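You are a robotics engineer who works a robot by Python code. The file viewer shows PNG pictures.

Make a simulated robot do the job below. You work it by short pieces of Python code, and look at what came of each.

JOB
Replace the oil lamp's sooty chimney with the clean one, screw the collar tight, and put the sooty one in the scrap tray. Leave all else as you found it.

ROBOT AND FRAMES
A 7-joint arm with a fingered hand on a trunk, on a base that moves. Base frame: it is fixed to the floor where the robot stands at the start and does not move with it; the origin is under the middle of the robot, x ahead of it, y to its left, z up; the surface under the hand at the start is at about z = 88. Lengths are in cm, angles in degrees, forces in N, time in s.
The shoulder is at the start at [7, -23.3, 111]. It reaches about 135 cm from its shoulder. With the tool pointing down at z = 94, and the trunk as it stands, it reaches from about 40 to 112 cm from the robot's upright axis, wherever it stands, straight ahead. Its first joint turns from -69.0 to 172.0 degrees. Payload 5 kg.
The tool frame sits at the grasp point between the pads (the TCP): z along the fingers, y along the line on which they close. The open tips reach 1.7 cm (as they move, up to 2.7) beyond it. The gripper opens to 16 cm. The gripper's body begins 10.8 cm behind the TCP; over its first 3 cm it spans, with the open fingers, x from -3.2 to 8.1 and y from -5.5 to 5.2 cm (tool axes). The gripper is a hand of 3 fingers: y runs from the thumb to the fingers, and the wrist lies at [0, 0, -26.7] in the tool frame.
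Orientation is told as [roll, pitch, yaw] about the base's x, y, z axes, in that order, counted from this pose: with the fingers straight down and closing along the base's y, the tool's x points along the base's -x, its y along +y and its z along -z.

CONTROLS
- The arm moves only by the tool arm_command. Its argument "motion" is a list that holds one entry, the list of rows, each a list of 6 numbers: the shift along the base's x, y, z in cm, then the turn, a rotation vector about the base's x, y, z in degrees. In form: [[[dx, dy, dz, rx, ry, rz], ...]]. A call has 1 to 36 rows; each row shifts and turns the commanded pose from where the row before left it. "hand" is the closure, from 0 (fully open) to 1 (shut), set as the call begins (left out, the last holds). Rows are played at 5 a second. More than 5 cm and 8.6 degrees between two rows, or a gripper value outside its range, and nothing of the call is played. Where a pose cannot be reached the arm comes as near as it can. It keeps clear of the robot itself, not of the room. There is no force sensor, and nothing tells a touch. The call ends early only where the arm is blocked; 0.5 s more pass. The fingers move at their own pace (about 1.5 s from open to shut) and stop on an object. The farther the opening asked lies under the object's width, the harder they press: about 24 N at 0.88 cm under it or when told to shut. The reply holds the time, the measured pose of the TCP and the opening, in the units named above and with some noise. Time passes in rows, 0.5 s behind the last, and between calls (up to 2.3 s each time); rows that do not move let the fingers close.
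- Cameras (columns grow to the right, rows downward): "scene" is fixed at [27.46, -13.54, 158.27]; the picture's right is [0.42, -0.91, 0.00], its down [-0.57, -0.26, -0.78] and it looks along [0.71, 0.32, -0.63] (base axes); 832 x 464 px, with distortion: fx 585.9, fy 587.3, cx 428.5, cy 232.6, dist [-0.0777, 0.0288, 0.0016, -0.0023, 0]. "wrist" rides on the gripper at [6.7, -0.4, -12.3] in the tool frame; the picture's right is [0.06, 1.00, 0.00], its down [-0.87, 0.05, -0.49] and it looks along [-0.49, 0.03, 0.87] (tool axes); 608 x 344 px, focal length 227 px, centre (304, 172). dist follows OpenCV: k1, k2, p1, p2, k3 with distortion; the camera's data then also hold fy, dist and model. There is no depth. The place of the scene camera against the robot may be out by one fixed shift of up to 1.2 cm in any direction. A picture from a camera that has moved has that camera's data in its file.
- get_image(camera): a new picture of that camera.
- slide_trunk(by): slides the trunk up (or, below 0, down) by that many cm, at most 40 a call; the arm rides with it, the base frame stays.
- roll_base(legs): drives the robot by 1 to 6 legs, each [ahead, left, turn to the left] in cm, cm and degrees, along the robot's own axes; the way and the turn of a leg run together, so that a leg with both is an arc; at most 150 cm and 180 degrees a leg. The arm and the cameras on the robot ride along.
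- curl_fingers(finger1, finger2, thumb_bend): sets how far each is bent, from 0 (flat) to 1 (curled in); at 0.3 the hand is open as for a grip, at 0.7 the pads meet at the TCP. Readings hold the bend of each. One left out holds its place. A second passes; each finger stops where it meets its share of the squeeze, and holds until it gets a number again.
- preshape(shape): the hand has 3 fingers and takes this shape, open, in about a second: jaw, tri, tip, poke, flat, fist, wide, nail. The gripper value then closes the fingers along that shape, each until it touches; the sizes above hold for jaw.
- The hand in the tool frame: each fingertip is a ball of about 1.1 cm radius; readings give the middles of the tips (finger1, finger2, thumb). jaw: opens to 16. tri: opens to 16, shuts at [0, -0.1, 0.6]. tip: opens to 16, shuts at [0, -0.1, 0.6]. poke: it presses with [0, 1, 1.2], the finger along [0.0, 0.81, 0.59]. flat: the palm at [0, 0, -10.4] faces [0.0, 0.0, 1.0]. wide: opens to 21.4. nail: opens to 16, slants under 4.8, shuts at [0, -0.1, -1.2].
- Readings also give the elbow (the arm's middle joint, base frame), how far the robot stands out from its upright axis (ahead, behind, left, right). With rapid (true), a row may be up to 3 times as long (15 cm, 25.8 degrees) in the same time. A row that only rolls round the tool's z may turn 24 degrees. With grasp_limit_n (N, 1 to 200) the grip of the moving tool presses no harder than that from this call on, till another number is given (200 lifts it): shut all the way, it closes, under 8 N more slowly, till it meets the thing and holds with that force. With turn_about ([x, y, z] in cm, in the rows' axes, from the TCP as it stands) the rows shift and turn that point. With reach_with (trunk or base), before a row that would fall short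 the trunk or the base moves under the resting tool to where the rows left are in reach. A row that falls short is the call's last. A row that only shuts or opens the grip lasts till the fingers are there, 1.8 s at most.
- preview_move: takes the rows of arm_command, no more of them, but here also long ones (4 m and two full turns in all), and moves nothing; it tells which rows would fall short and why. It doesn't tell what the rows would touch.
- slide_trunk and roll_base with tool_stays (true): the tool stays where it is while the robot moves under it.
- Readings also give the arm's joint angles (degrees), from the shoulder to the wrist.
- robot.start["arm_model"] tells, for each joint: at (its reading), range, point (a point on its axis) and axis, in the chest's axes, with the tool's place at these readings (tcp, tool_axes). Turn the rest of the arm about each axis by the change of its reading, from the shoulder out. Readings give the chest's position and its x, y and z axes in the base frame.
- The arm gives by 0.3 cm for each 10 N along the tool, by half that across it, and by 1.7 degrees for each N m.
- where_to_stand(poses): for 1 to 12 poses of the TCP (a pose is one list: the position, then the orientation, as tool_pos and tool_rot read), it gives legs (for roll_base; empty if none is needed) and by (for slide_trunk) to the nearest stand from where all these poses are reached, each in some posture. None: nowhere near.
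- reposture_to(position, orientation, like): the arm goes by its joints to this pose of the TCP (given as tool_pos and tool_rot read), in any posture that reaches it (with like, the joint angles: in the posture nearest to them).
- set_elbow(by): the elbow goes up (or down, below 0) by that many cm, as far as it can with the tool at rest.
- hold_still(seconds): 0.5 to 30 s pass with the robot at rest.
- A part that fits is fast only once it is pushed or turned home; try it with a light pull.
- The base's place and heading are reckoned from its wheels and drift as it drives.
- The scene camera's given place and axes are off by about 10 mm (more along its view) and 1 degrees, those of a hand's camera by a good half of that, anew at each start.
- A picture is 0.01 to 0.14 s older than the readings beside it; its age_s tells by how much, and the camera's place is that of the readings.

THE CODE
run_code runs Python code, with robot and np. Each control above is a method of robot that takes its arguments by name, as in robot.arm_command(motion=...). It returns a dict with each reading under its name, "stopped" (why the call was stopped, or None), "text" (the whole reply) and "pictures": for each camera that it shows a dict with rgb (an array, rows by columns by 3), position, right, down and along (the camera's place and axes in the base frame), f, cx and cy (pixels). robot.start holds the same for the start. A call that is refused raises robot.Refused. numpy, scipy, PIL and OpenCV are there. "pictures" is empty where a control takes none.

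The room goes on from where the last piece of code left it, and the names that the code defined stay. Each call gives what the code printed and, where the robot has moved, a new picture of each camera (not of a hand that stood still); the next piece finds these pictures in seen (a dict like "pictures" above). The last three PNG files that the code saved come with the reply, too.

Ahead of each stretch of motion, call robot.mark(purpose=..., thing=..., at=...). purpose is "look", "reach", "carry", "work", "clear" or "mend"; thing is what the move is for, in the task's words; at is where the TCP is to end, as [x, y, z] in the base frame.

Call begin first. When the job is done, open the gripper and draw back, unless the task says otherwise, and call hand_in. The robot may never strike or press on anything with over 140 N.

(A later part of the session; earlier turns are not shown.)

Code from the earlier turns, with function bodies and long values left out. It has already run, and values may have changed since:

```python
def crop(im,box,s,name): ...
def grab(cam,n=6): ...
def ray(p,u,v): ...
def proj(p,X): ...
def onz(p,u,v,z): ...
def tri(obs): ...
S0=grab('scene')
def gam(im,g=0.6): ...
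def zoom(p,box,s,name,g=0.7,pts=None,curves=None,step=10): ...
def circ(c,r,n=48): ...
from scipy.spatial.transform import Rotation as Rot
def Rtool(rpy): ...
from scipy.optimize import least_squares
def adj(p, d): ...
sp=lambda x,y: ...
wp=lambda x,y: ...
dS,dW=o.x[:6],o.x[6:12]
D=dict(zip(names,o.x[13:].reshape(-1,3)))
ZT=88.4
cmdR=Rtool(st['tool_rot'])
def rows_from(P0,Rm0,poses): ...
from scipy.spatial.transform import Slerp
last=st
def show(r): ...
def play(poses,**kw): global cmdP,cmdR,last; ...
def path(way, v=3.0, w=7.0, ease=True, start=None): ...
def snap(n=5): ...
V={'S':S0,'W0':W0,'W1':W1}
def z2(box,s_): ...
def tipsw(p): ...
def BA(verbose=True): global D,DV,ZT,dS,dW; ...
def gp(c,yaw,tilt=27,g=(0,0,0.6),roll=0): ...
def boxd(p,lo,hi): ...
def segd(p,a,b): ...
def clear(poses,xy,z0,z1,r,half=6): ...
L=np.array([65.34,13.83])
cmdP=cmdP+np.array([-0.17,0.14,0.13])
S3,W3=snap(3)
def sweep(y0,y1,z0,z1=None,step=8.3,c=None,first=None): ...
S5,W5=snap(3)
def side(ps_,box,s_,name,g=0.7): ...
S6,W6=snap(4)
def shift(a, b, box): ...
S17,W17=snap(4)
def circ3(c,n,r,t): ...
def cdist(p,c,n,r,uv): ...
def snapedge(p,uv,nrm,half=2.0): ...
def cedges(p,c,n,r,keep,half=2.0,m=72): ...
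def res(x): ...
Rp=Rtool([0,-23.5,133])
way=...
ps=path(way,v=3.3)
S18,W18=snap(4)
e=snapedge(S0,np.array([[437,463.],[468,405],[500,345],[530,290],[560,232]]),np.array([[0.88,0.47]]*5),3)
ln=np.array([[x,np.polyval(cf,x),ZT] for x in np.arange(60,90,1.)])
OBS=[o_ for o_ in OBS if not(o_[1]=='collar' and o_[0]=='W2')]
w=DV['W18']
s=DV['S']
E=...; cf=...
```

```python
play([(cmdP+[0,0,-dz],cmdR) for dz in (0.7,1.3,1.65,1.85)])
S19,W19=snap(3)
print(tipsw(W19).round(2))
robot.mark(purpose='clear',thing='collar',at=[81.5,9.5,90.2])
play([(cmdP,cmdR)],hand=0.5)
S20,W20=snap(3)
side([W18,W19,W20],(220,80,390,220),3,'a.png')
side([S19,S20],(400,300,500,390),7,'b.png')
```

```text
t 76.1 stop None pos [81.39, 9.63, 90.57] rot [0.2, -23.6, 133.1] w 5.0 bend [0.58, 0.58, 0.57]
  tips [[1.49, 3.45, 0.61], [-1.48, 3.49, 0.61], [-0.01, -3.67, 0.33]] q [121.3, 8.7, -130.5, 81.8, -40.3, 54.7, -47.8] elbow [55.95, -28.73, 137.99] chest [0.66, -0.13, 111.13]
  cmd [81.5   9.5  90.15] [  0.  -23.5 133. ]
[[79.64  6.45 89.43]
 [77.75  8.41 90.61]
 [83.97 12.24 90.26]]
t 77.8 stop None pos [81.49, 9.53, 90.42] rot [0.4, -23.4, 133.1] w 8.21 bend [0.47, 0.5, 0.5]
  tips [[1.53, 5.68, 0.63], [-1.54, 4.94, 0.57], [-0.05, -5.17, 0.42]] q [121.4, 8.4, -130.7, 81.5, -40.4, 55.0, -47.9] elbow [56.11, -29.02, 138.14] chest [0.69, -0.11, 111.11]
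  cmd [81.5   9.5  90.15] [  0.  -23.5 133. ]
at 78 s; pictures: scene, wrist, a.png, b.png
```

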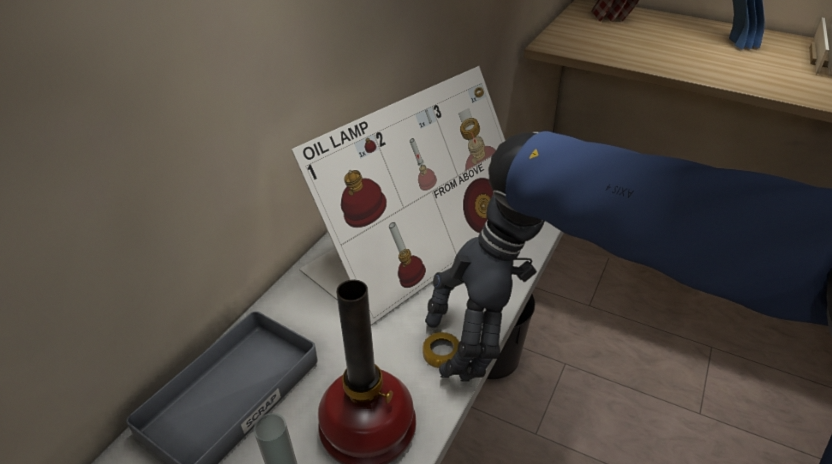

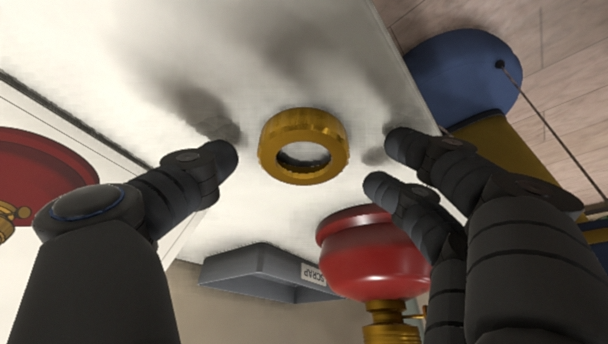

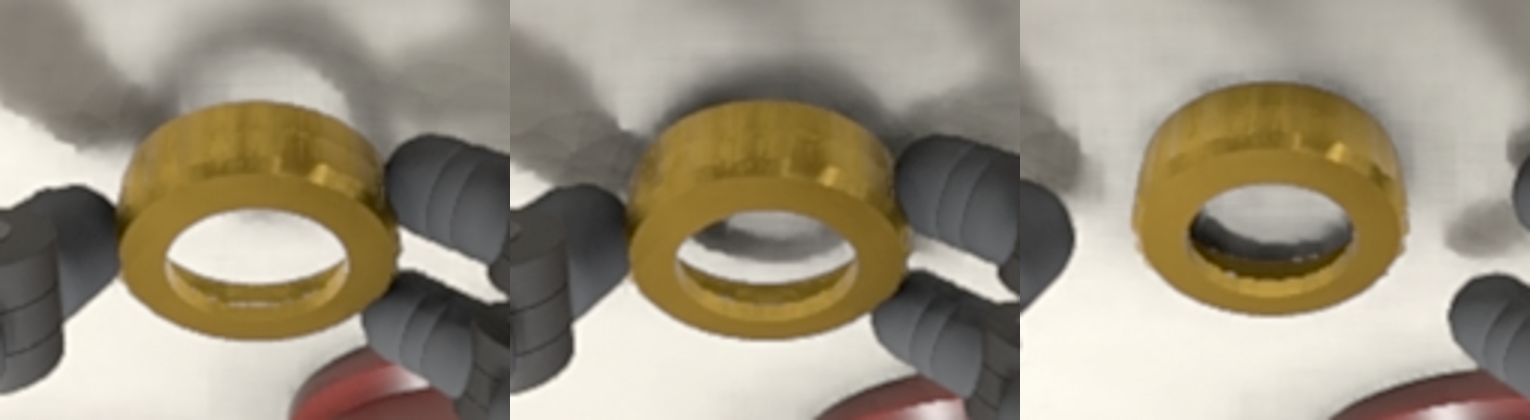

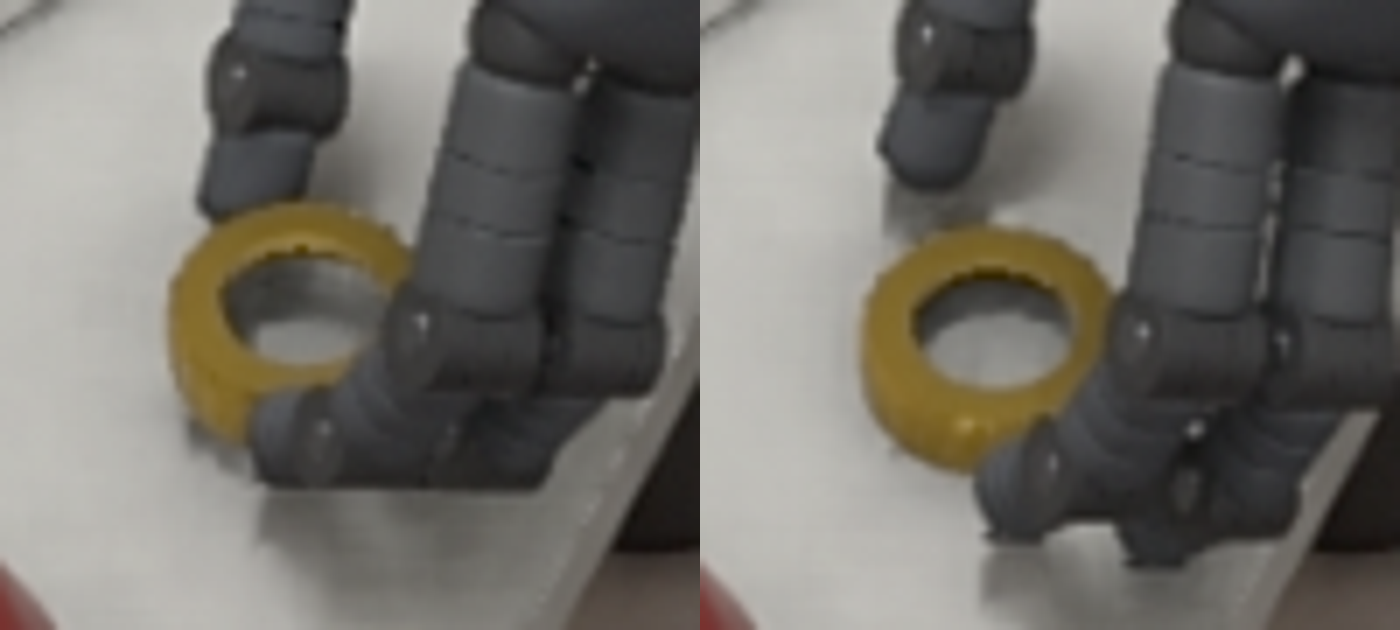

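```python
WAIT=np.array([46.8,23.3])
def pv(poses):
    r=robot.preview_move(motion=[rows_from(cmdP,cmdR,poses)]); print(r['text'].split('\n')[0])
CL=D['clean'][:2].copy()
pv([gp([75,10,112],133,28),gp([*L,111.3],133,28),gp([*L,117],133,28),gp([*WAIT,118],133,28),gp([*WAIT,101],133,28),gp([*CL,97],133,28),gp([*CL,112],133,28),gp([*L,112],133,28)])
for yaw,tilt in((90,55),(110,55),(75,55),(90,65)):
    a=gp([*WAIT,97],yaw,tilt); b=gp([59.5,33.2,90.4],172.5,tilt-90)
    m=(np.array([53,28,102.]),Slerp([0,1],Rot.from_matrix([a[1],b[1]]))(0.5).as_matrix())
    print(yaw,tilt); pv([gp([60,10,112],yaw,30),a,m,(b[0]+[0,0,8],b[1]),b])
```

```text
every row is in reach
90 55
would fall short: row 4 (row 4: the arm would meet the robot's body; short by 0.4 cm and 2.0 degrees; another posture of the arm reaches the last pose; with reach_with the robot looks for a place from which the rows are in reach)
110 55
every row is in reach
75 55
would fall short: row 4 (row 4: the arm would meet the robot's body; short by 0.5 cm and 3.0 degrees; another posture of the arm reaches the last pose; with reach_with the robot looks for a place from which the rows are in reach)
90 65
every row is in reach
at 78 s; pictures: scene, wrist
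```

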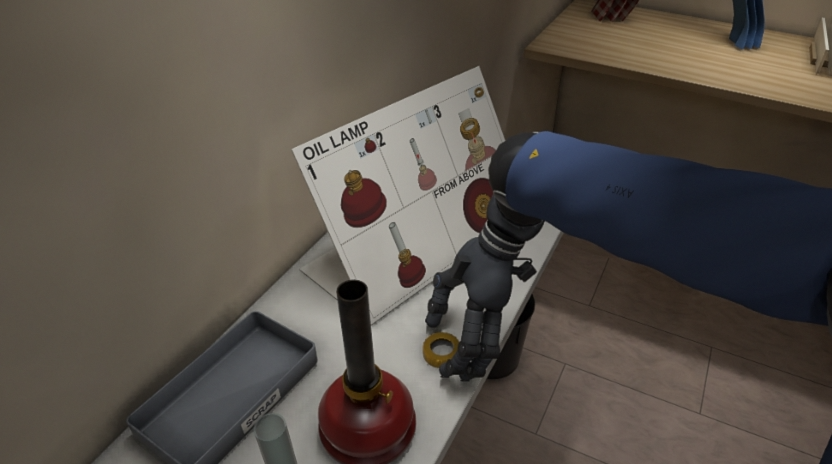

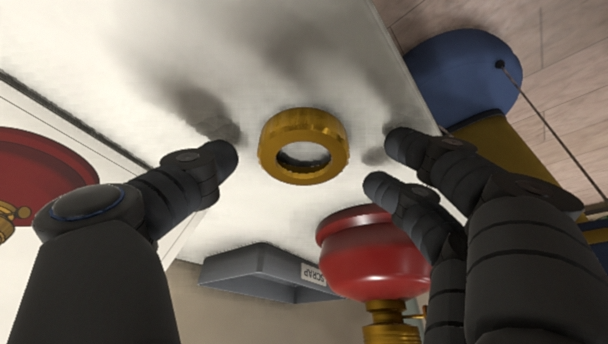

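```python
L=np.array([65.37,13.87])
G=gp([*L,111.0],133,28,g=(0,0.08,0.6))
robot.mark(purpose='reach',thing='sooty chimney',at=[float(v) for v in G[0].round(1)])
way=[(cmdP+[0,0,3.5],cmdR),(np.array([76,8.2,103.5]),Rtool([0,-26,133])),(G[0]+[3.4,-3.6,-0.5],G[1]),G]
ps=path(way,v=3.3)
print(len(ps),clear(ps,L,98,113.85,1.67,half=5))
play(ps,hand=0.52)
S21,W21=snap(3)
w=adj(W21,dW)
zoom(W21,(180,0,430,260),4,'a.png',curves=[proj(w,circ([*L,113.75],1.67)),proj(w,circ([*L,111],1.67))])
```

```text
11 {'palm': 7.01, 'cam': 8.45, 'fing': 2.2}
t 80.5 stop None pos [65.65, 13.81, 111.69] rot [-0.3, -27.8, 133.1] w 7.65 bend [0.51, 0.51, 0.51]
  tips [[1.47, 4.96, 0.62], [-1.5, 4.74, 0.58], [0.0, -5.12, 0.46]] q [133.3, 16.3, -114.1, 96.2, -44.9, 59.7, -33.0] elbow [48.06, -35.77, 147.49] chest [0.49, -0.16, 110.95]
  cmd [ 65.62  13.72 111.53] [  0. -28. 133.]
at 81 s; pictures: scene, wrist, a.png
```

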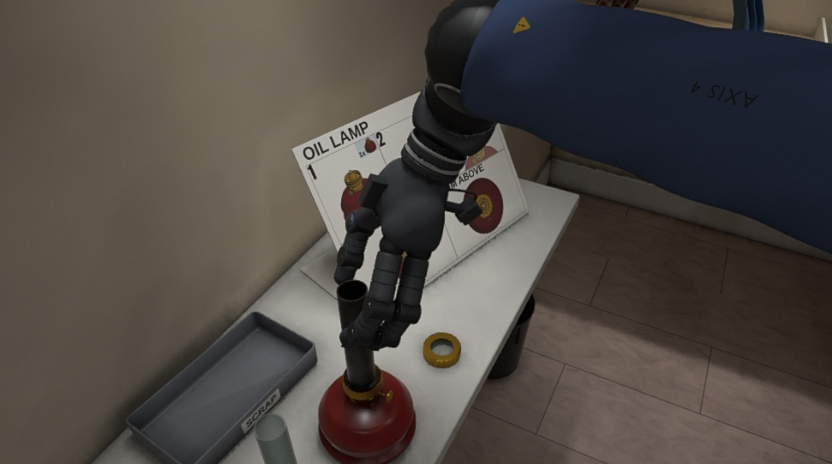

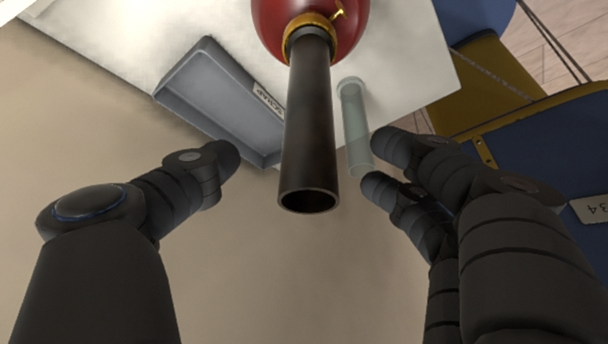

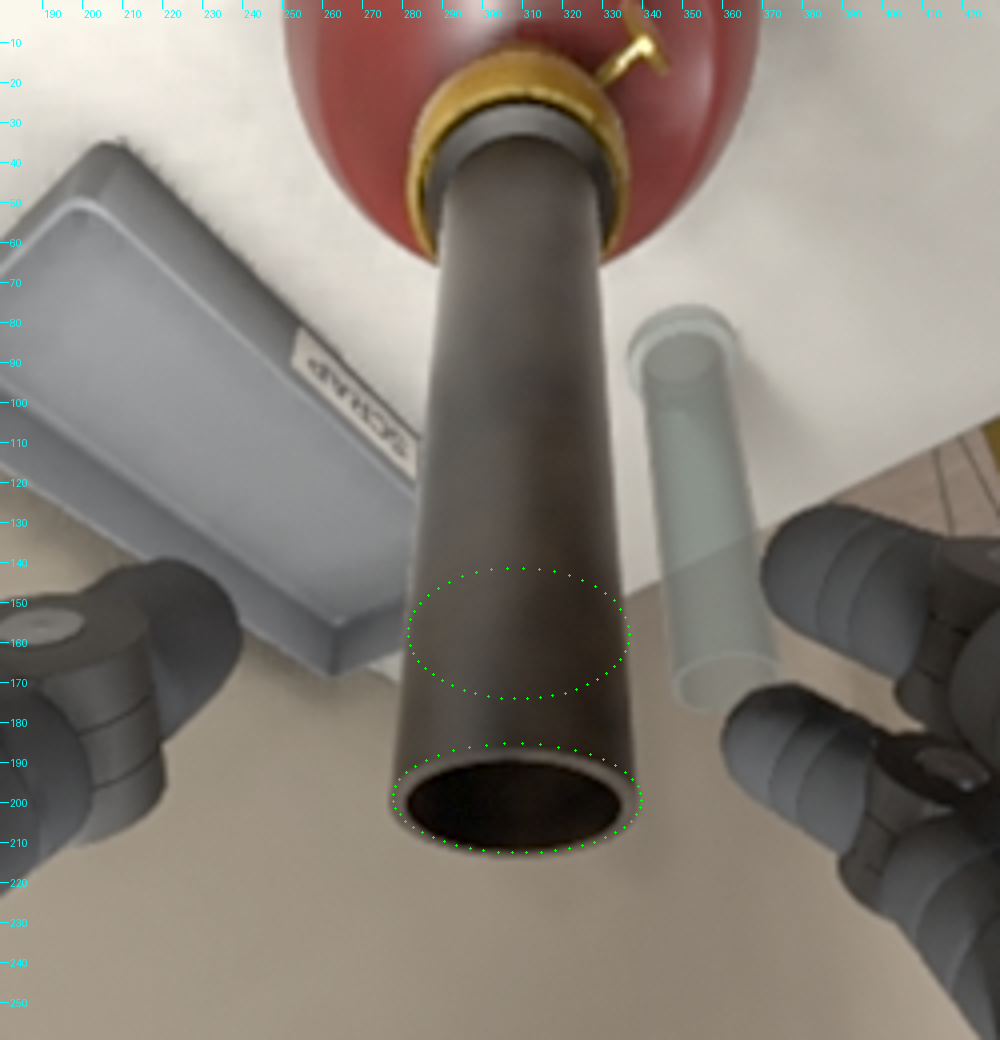

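```python
play([(cmdP,cmdR)],hand=1.0,grasp_limit_n=12)
S22,W22=snap(3)
robot.mark(purpose='carry',thing='sooty chimney',at=[47.0,23.1,101.3])
play([(cmdP+[0,0,dz],cmdR) for dz in (0.5,1.4,2.6,3.9,5.0)])
S23,W23=snap(3)
side([W21,W22,W23],(230,0,400,230),3,'a.png')
side([S22,S23],(300,230,430,440),5,'b.png')
```

```text
t 82.8 stop None pos [65.66, 13.82, 111.71] rot [-0.3, -27.9, 133.1] w 2.47 bend [0.64, 0.64, 0.63]
  tips [[1.58, 2.27, 0.75], [-1.43, 2.19, 0.75], [0.04, -2.6, 0.5]] q [133.3, 16.4, -114.1, 96.2, -44.8, 59.8, -33.0] elbow [48.43, -35.98, 147.56] chest [0.49, -0.16, 110.95]
  cmd [ 65.62  13.72 111.53] [  0. -28. 133.]
t 84.3 stop None pos [65.43, 13.93, 116.57] rot [-0.3, -27.9, 133.1] w 2.43 bend [0.64, 0.65, 0.63]
  tips [[1.58, 2.27, 0.75], [-1.54, 2.24, 0.57], [-0.05, -2.44, 0.51]] q [136.2, 15.9, -113.7, 93.5, -46.6, 64.2, -33.8] elbow [46.33, -35.14, 149.69] chest [0.47, -0.15, 110.95]
  cmd [ 65.62  13.72 116.53] [  0. -28. 133.]
at 84 s; pictures: scene, wrist, a.png, b.png
```

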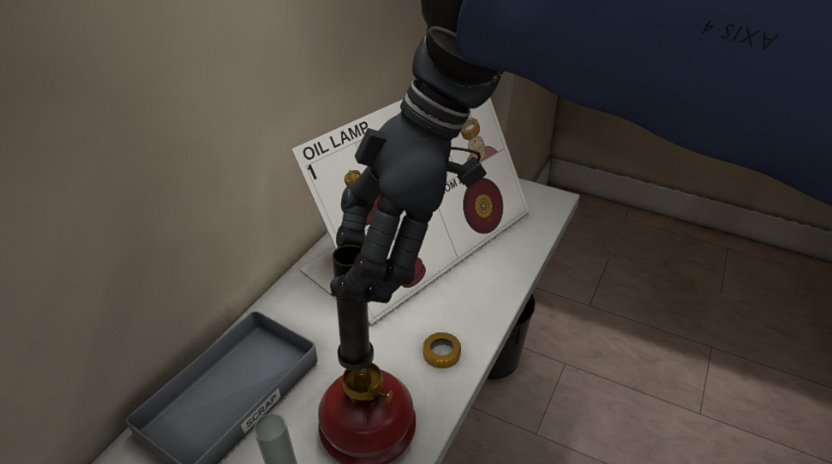

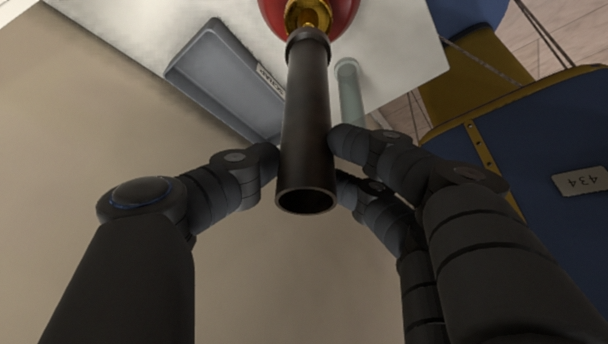

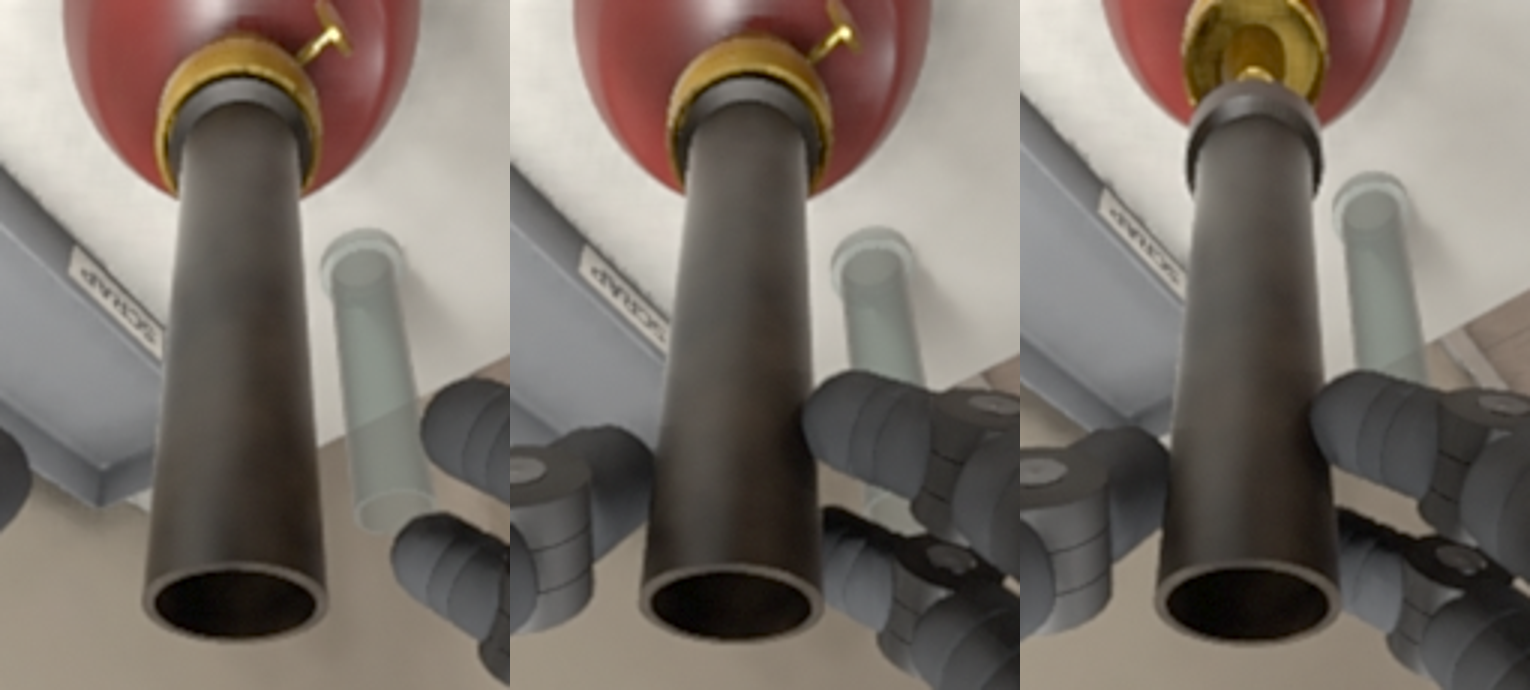

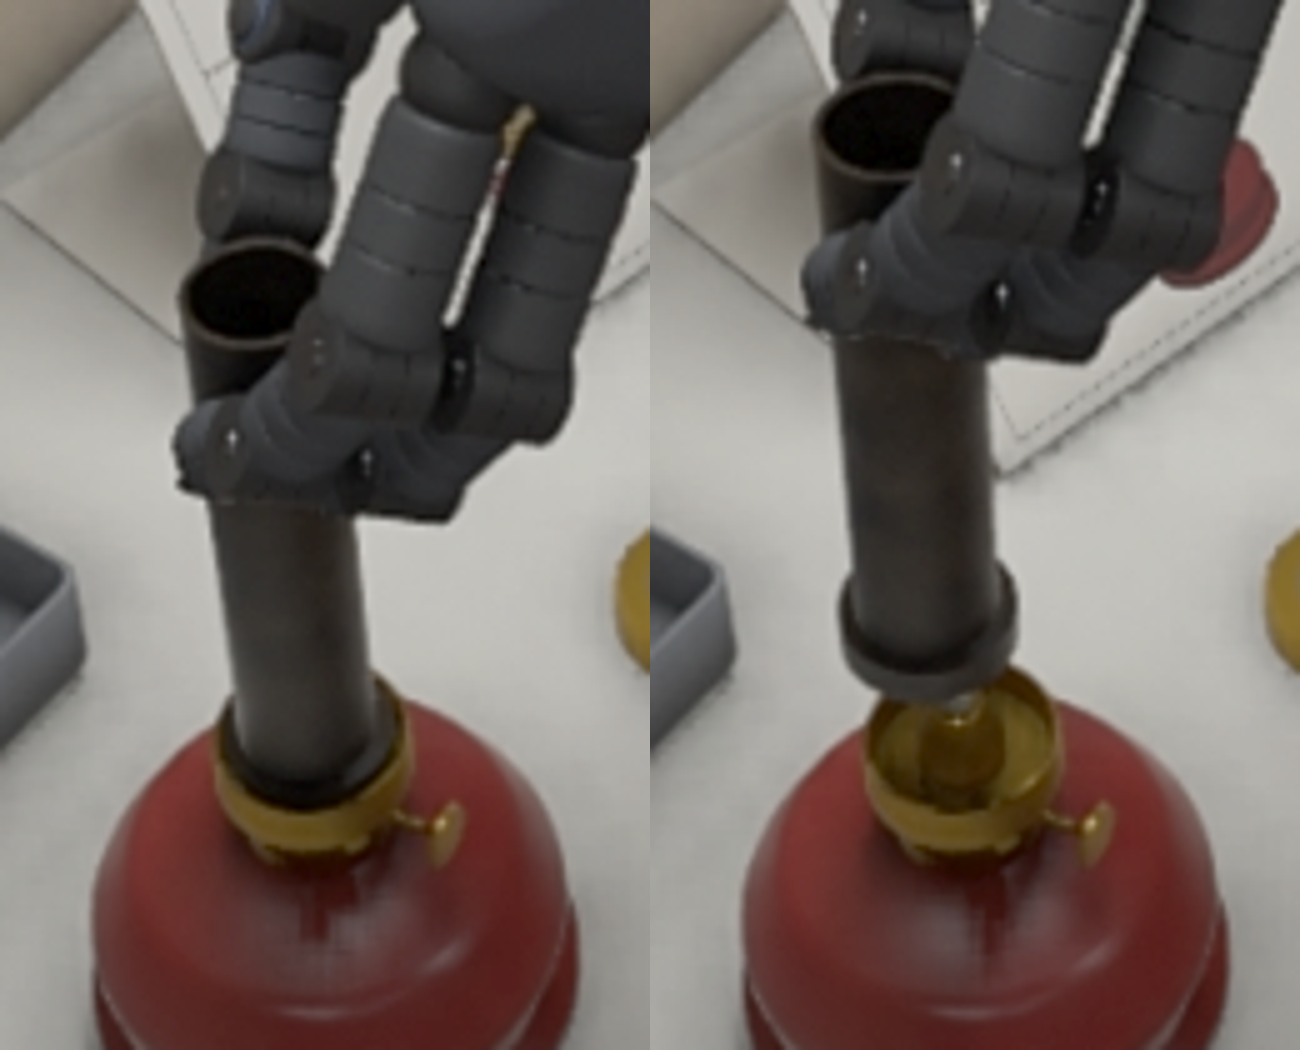

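```python
w=adj(W23,dW); s=adj(S23,dS)
cs=[circ([*L,103.15],2.03),circ([*L,103.95],2.03),circ([*L,118.65],1.66),circ([*L,98.9],2.35),circ([*L,98.9],2.17)]
zoom(W23,(270,0,350,80),10,'a.png',curves=[proj(w,c) for c in cs])
zoom(S23,(325,330,400,410),10,'b.png',curves=[proj(s,c) for c in cs])
```

```text
at 84 s; pictures: a.png, b.png
```

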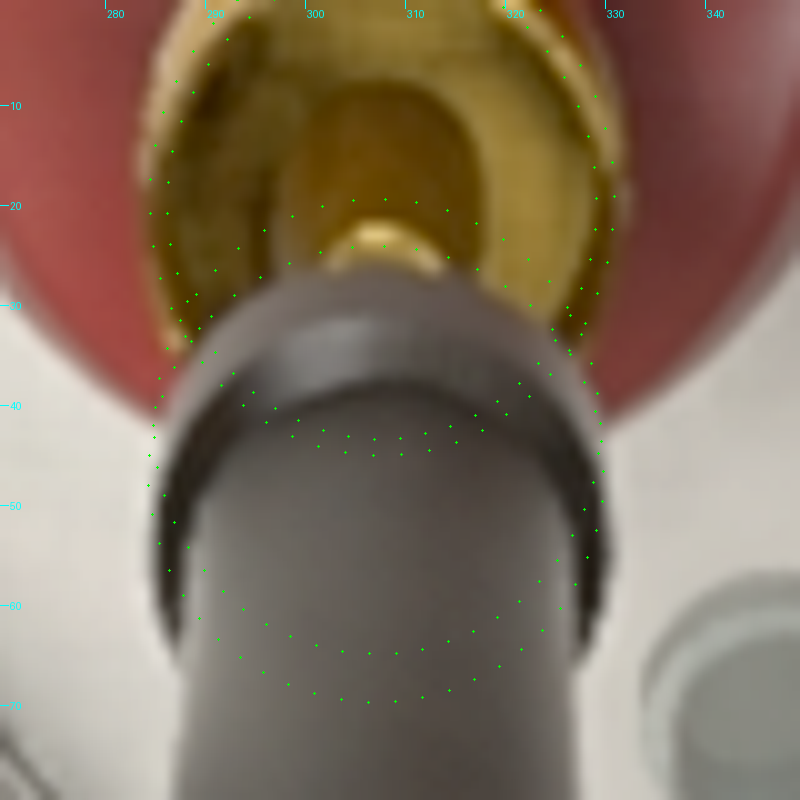

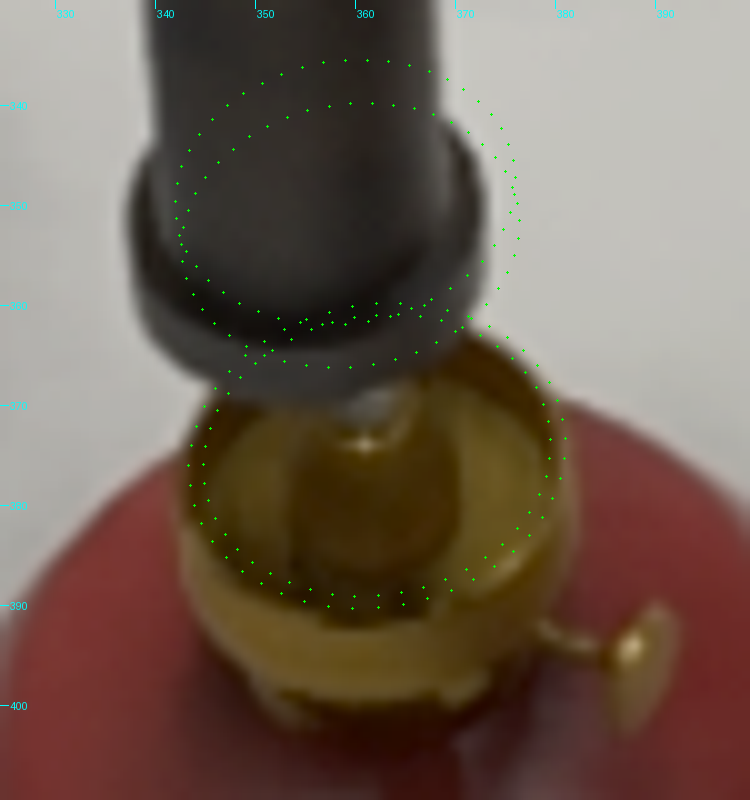

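```python
q=z2((270,0),10); qs=z2((325,330),10)
wb=[q(*a) for a in[(380,264),(300,278),(470,287),(230,325),(540,335)]]      # flange bottom edge (wrist)
wf=[q(*a) for a in[(151,560),(609,560),(165,630),(595,635)]]   # flange top outline
sb=[qs(*a) for a in[(310,406),(230,395),(165,358),(400,385),(450,345)]]
sf=[qs(*a) for a in[(125,225),(140,165),(487,200),(465,140)]]
tw=cedges(w,[*L,118.65],[0,0,1],1.66,lambda u,v:v>203,half=2.5)
qq=z2((300,230),5)
ts=[qq(*a) for a in[(811-650,130),(830-650,93),(870-650,76),(915-650,73)]]
def res(x):
    b=x[:3];t=x[3:6];n=(t-b)/np.linalg.norm(t-b)
    return np.r_[cdist(w,b,n,x[6],wb),cdist(w,b+n*x[7],n,x[6],wf),cdist(s,b,n,x[6],sb),cdist(s,b+n*x[7],n,x[6],sf),cdist(w,t,n,x[8],tw)*.5,cdist(s,t,n,x[8],ts),(x[7]-.8)/.2]
o=least_squares(res,[65,14.3,103.2,*L,118.65,2.03,0.8,1.66]); print(o.x.round(2),np.abs(o.fun).max().round(2),'len',np.linalg.norm(o.x[3:6]-o.x[:3]).round(2))
SO=o.x.copy(); n=(SO[3:6]-SO[:3]); n/=np.linalg.norm(n); print('axis',n.round(3),np.degrees(np.arccos(n[2])).round(1))
# burner cup
wr=[q(*a) for a in[(138,170),(150,80),(175,20),(145,270),(632,180),(618,90),(570,20),(618,270)]]
sr=[qs(*a) for a in[(180,480),(195,420),(570,450),(545,385),(490,340)]]
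sri=[qs(*a) for a in[(370,629),(290,618),(220,565),(460,600),(530,540)]]
def res(x): return np.r_[cdist(w,x[:3],[0,0,1],x[3],wr),cdist(s,x[:3],[0,0,1],x[3],sr),cdist(s,x[:3],[0,0,1],x[4],sri)]
o=least_squares(res,[*L,98.8,2.35,2.2]); print('cup',o.x.round(2),o.fun.round(1))
```

```text
[ 64.84  14.27 103.    65.47  13.77 118.72   2.12   0.92   1.8 ] 1.15 len 15.74
axis [ 0.04  -0.032  0.999] 2.9
cup [65.32 13.94 98.39  2.53  2.24] [ 0.4 -0.2 -0.6 -0.2 -0.4 -0.4  0.9 -0.4  0.7  0.1  0.4  0.  -0.1 -0.2
 -0.2  0.1  0.2  0.1]
at 84 s; pictures: none, as the robot has not moved
```

```python
Rt=Rtool(W23['st']['tool_rot']); gb=(SO[:3]-np.array(W23['st']['tool_pos']))@Rt; print(gb.round(2))
Rs=Rtool([0,-25.2,133])
def at(b,Rm,g): return np.array(b,float)-Rm@g,Rm
way=[at([61,18.5,103.8],cmdR,gb),at([54,24,101.5],Rs,gb),at([47.6,23.8,95],Rs,gb),at([*WAIT,90],Rs,gb)]
ps=path(way,v=3.0)+[at([*WAIT,z],Rs,gb) for z in (89.1,88.45,88.05,87.9)]
bs=np.array([p+m@gb for p,m in ps]); print('gap to clean',np.linalg.norm(bs[:,:2]-CL,axis=1).min().round(1),clear(ps,CL,88,103.5,1.67,half=2.5))
play(ps)
S24,W24=snap(3)
zoom(W24,(200,0,420,260),4,'a.png')
```

```text
[ 5.77  0.27 12.3 ]
gap to clean 6.7 {'palm': 4.43, 'cam': 3.87, 'fing': 3.28}
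t 87.5 stop None pos [47.01, 23.5, 101.72] rot [-0.1, -25.4, 133.1] w 2.44 bend [0.64, 0.65, 0.64]
  tips [[1.58, 2.27, 0.75], [-1.54, 2.24, 0.57], [-0.05, -2.44, 0.51]] q [126.4, 12.0, -101.4, 116.0, -41.4, 38.6, -10.7] elbow [52.31, -31.37, 143.34] chest [0.61, -0.21, 110.93]
  cmd [ 47.    23.47 101.48] [  0.  -25.2 133. ]
at 88 s; pictures: scene, wrist, a.png
```

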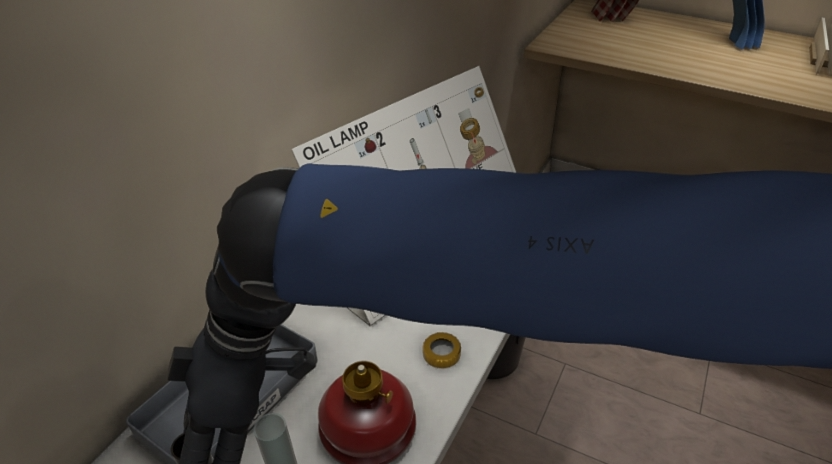

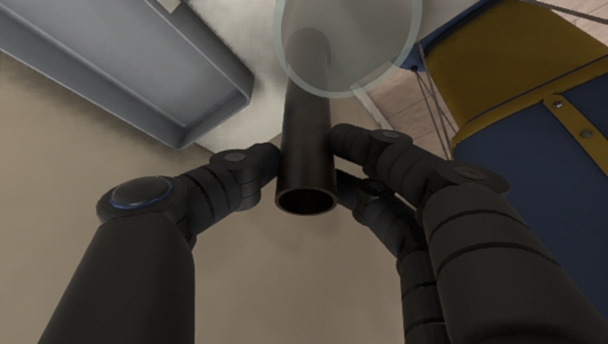

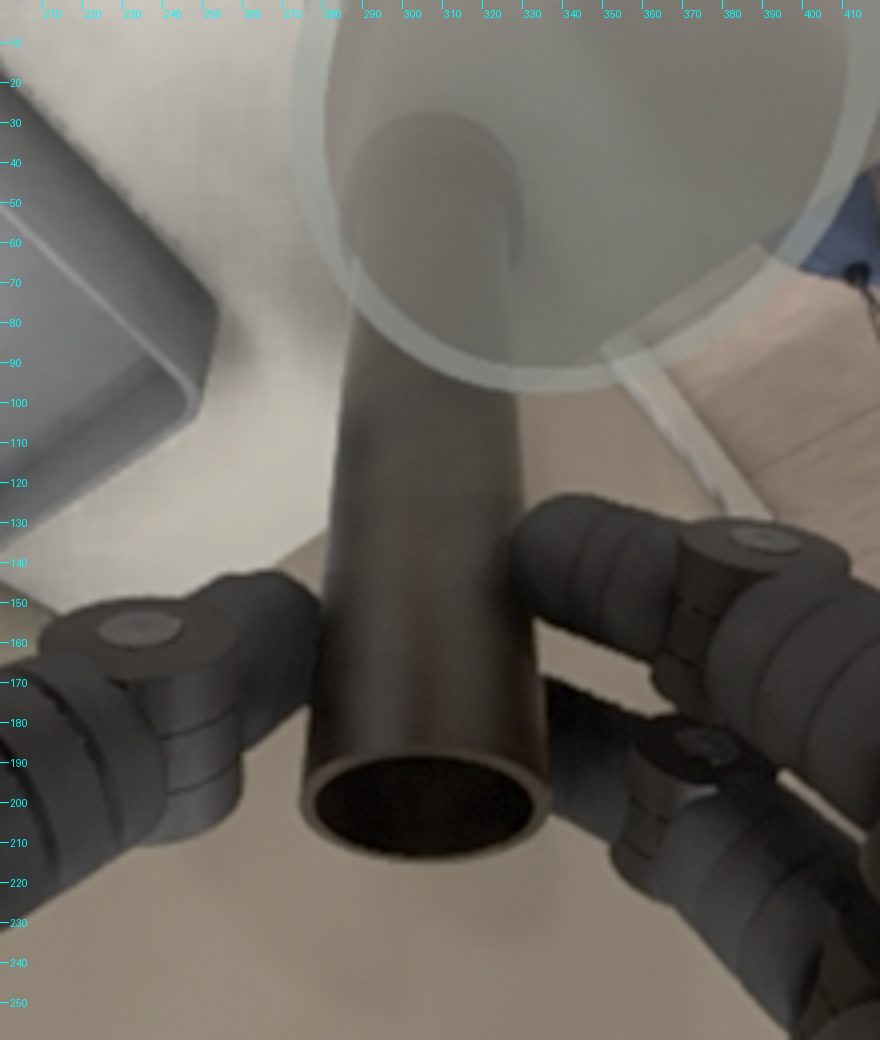

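```python
robot.mark(purpose='clear',thing='sooty chimney',at=[47.0,23.5,101.5])
play([(cmdP,cmdR)],hand=0.52)
S25,W25=snap(4)
side([W24,W25],(230,0,430,230),3.8,'a.png')
w=adj(W25,dW); s=adj(S25,dS)
q=z2((200,0),4)
ro=[q(*a) for a in[(293,130),(305,220),(350,305),(440,370),(545,394),(650,378),(760,315),(830,240),(880,110),(310,20)]]
sc=cedges(adj(S0,dS),D['clean'],[0,0,1],1.65,lambda u,v:v<425,half=2)
w24=adj(W24,dW)
o=least_squares(lambda x:np.r_[cdist(w24,x[:3],[0,0,1],x[3],ro)/2,cdist(adj(S0,dS),x[:3],[0,0,1],x[3],sc)/2,(x[3]-1.66)/0.02],[*D['clean'],1.66]); print(o.x.round(2),o.fun.round(1))
print('clean unmoved',shift(S0,S25,(262,410,300,450)))
zoom(S25,(325,340,400,415),10,'b.png',curves=[proj(s,circ([65.32,13.94,98.45],2.25))])
```

```text
t 88.9 stop None pos [47.1, 23.63, 101.62] rot [-0.2, -25.4, 133.1] w 7.57 bend [0.51, 0.51, 0.51]
  tips [[1.44, 4.78, 0.72], [-1.5, 4.76, 0.62], [0.03, -5.04, 0.49]] q [126.3, 12.0, -101.5, 116.0, -41.4, 38.3, -10.7] elbow [52.43, -31.1, 143.56] chest [0.6, -0.21, 110.92]
  cmd [ 47.    23.47 101.48] [  0.  -25.2 133. ]
[ 52.12  17.36 103.81   1.7 ] [-1.4 -1.2 -0.7  0.5  0.6  0.2 -0.5 -1.4 -1.6 -1.9  0.7  0.8  0.6  0.7
  0.8  0.8  0.7 -0.4 -0.4 -0.2  0.1  0.4 -0.2  0.5  0.6  0.8  0.8  0.9
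  0.9  0.8  0.5  0.1  0.5  0.5  0.5  0.4  0.4  0.6  0.5  0.7  0.6  0.7
  0.7  1.8]
clean unmoved (0.05, -0.14, 0.994)
at 89 s; pictures: scene, wrist, a.png, b.png
```

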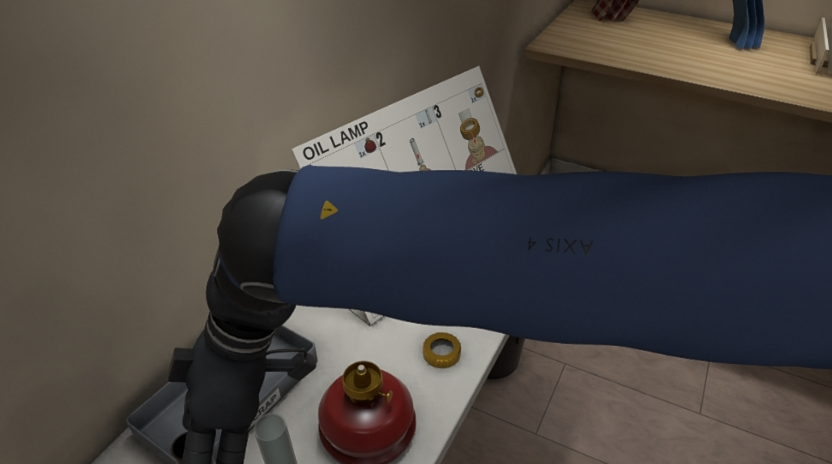

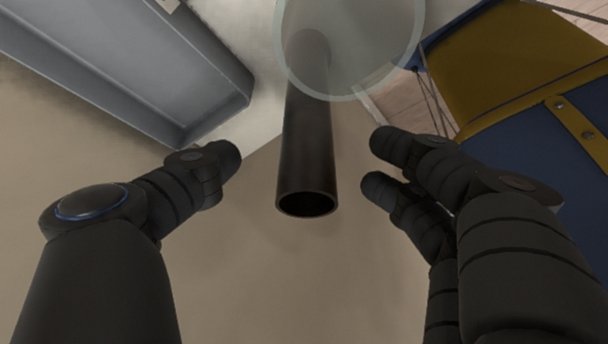

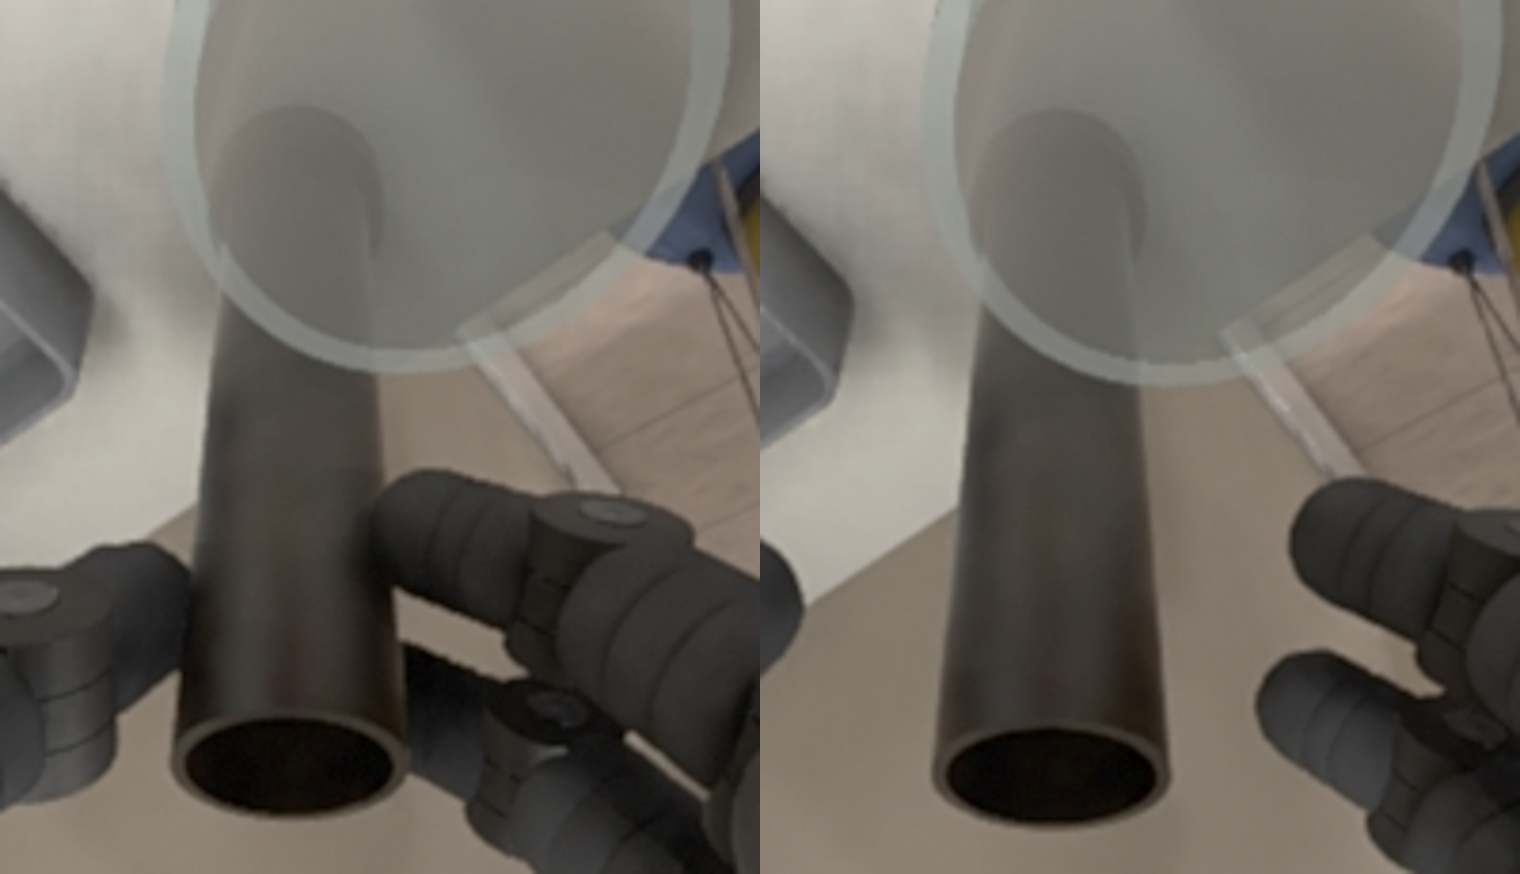

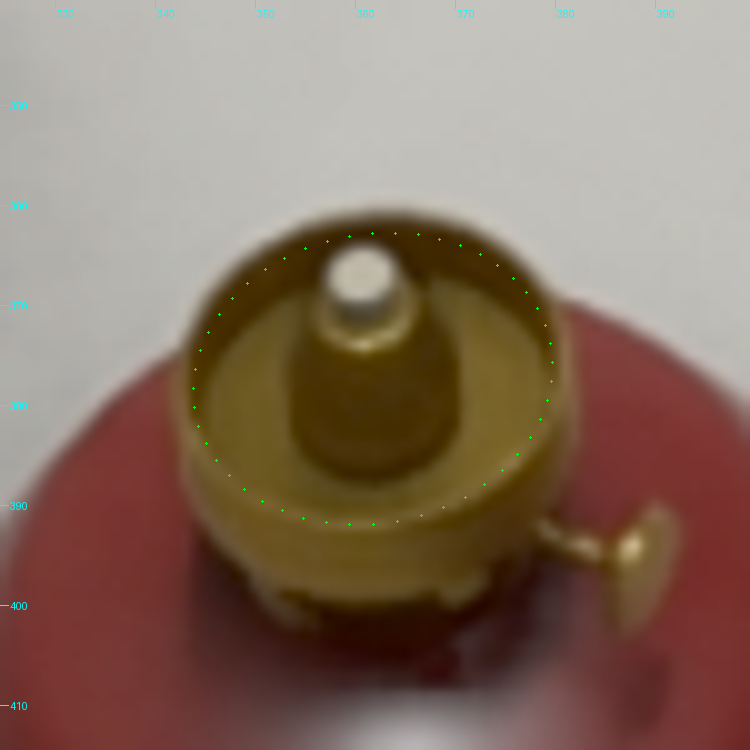

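```python
CL=np.array([52.15,17.36])
G=gp([*CL,96.5],133,28,g=(0,0.1,0.6))
G=(G[0]+[-0.05,-0.1,0],G[1])
robot.mark(purpose='reach',thing='clean chimney',at=[float(v) for v in G[0].round(1)])
ps=path([(np.array([50.9,18.9,100.2]),Rtool([0,-27,133])),G],v=2.2)
print(len(ps),clear(ps,CL,88,103.8,1.67,half=4.8),clear(ps,WAIT,88,103.8,1.67,half=4.8),clear(ps,L,94,101,2.5,half=4.8))
play(ps)
S26,W26=snap(3)
w=adj(W26,dW)
zoom(W26,(180,0,430,320),3.3,'a.png',curves=[proj(w,circ([*CL,103.75],1.67)),proj(w,circ([*CL,88.1],2.05))])
```

```text
6 {'palm': 3.11, 'cam': 4.15, 'fing': 1.84} {'palm': 7.4, 'cam': 9.26, 'fing': 1.73} {'palm': 2.73, 'cam': 2.88, 'fing': 4.24}
t 90.6 stop None pos [52.43, 17.14, 97.18] rot [-0.5, -28.0, 133.3] w 7.58 bend [0.51, 0.51, 0.51]
  tips [[1.44, 4.78, 0.72], [-1.54, 4.86, 0.56], [0.03, -5.04, 0.49]] q [123.6, 18.3, -108.0, 116.4, -40.3, 38.2, -19.8] elbow [52.95, -37.56, 140.19] chest [0.61, -0.26, 110.98]
  cmd [52.37 17.12 97.03] [ -0. -28. 133.]
at 91 s; pictures: scene, wrist, a.png
```

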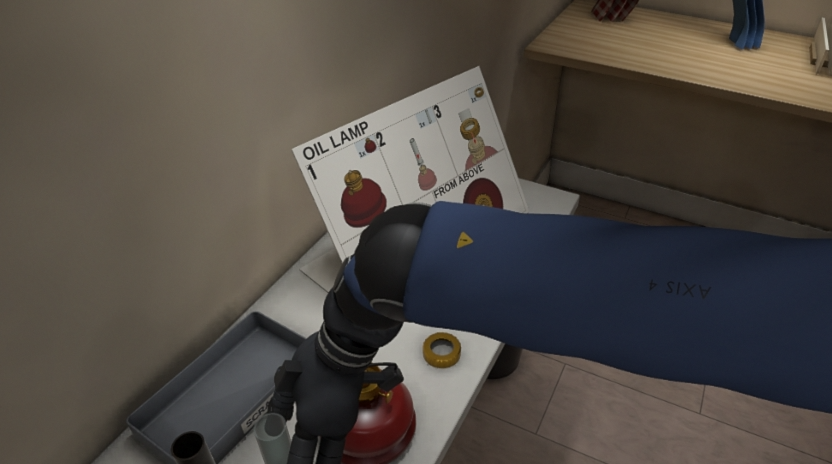

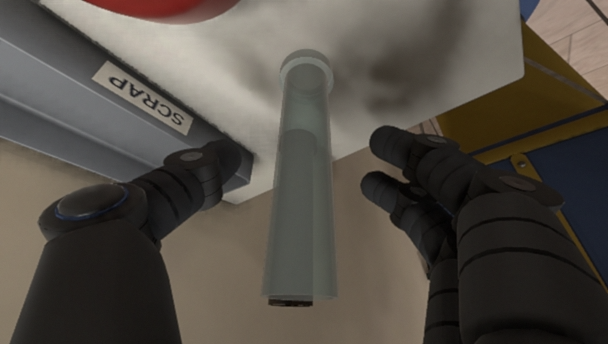

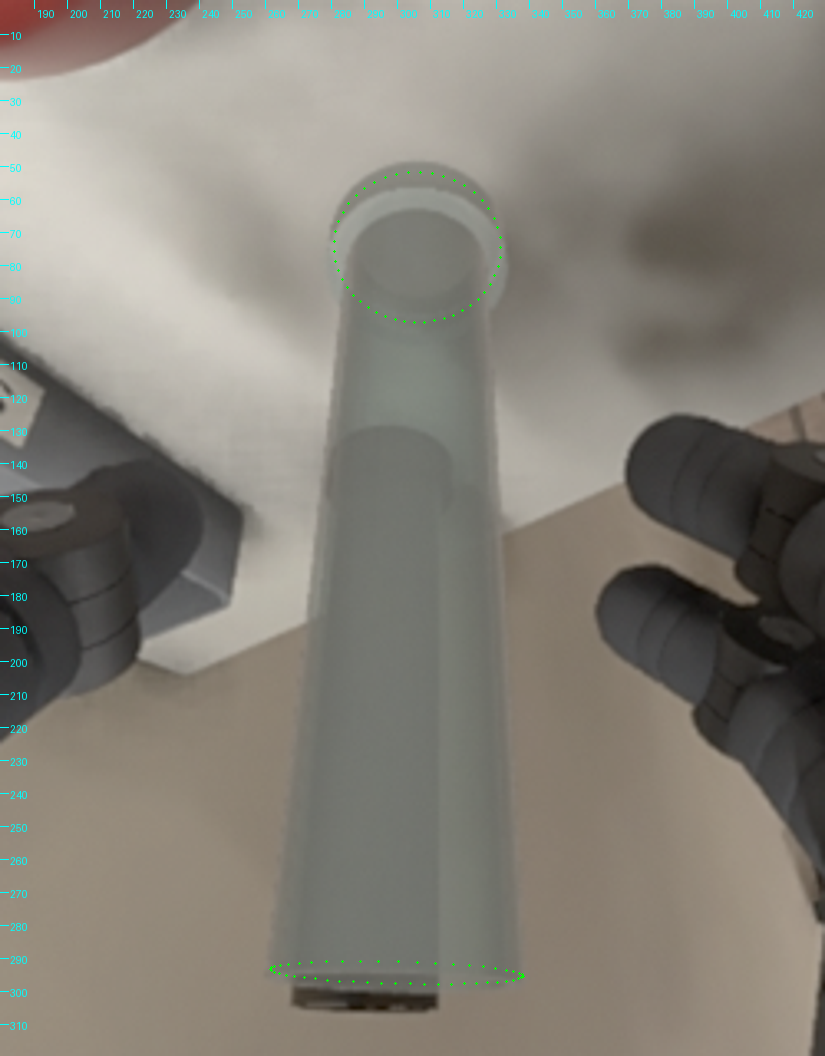

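```python
play([(cmdP,cmdR)],hand=1.0,grasp_limit_n=14)
S27,W27=snap(3)
gb=(np.array([*CL,88.05])-np.array(last['tool_pos']))@Rtool(last['tool_rot']); print(gb.round(2))
CUP=np.array([65.34,13.92])
robot.mark(purpose='carry',thing='clean chimney',at=[65.6,13.7,106.9])
Rs=Rtool([0,-27,133])
ps=path([at([*CL,91],cmdR,gb),at([54.5,16.7,98.5],cmdR,gb),at([60,15.3,102.3],Rs,gb),at([*CUP,101.7],Rs,gb)],v=2.8)
bs=np.array([p+m@gb for p,m in ps]); print(np.c_[np.linalg.norm(bs[:,:2]-CUP,axis=1),bs[:,2]].round(1).tolist())
play(ps)
S28,W28=snap(5)
w=adj(W28,dW); s=adj(S28,dS)
b=np.array(last['tool_pos'])+Rtool(last['tool_rot'])@gb; print(b.round(2))
cs=[circ(b,2.08),circ([*CUP,98.6],2.3)]
zoom(W28,(260,10,360,120),9,'a.png',curves=[proj(w,c) for c in cs])
zoom(S28,(325,330,400,410),10,'b.png',curves=[proj(s,c) for c in cs])
side([W27,W28],(240,0,380,320),3,'c.png')
```

```text
t 92.9 stop None pos [52.46, 17.14, 97.19] rot [-0.5, -27.9, 133.3] w 2.42 bend [0.64, 0.64, 0.63]
  tips [[1.54, 2.31, 0.6], [-1.54, 2.24, 0.72], [0.02, -2.66, 0.51]] q [123.7, 18.3, -108.0, 116.4, -40.3, 38.2, -19.8] elbow [53.05, -37.37, 140.22] chest [0.63, -0.26, 110.98]
  cmd [52.37 17.12 97.03] [ -0. -28. 133.]
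[3.95 0.15 8.25]
[[13.7, 89.4], [13.5, 92.0], [12.9, 94.6], [12.0, 97.1], [10.7, 99.1], [8.7, 101.0], [6.2, 102.2], [3.8, 102.3], [1.2, 102.0], [0.0, 101.7]]
t 95.3 stop None pos [65.77, 14.06, 110.92] rot [-0.1, -27.4, 133.4] w 2.46 bend [0.64, 0.65, 0.64]
  tips [[1.54, 2.31, 0.6], [-1.41, 2.12, 0.62], [0.01, -2.37, 0.52]] q [132.7, 16.1, -113.8, 96.3, -45.9, 59.1, -33.9] elbow [48.4, -35.77, 147.11] chest [0.51, -0.25, 110.92]
  cmd [ 65.6   13.85 110.84] [  0. -27. 133.]
[ 65.47  14.18 101.78]
at 95 s; pictures: scene, wrist, a.png, b.png, c.png
```

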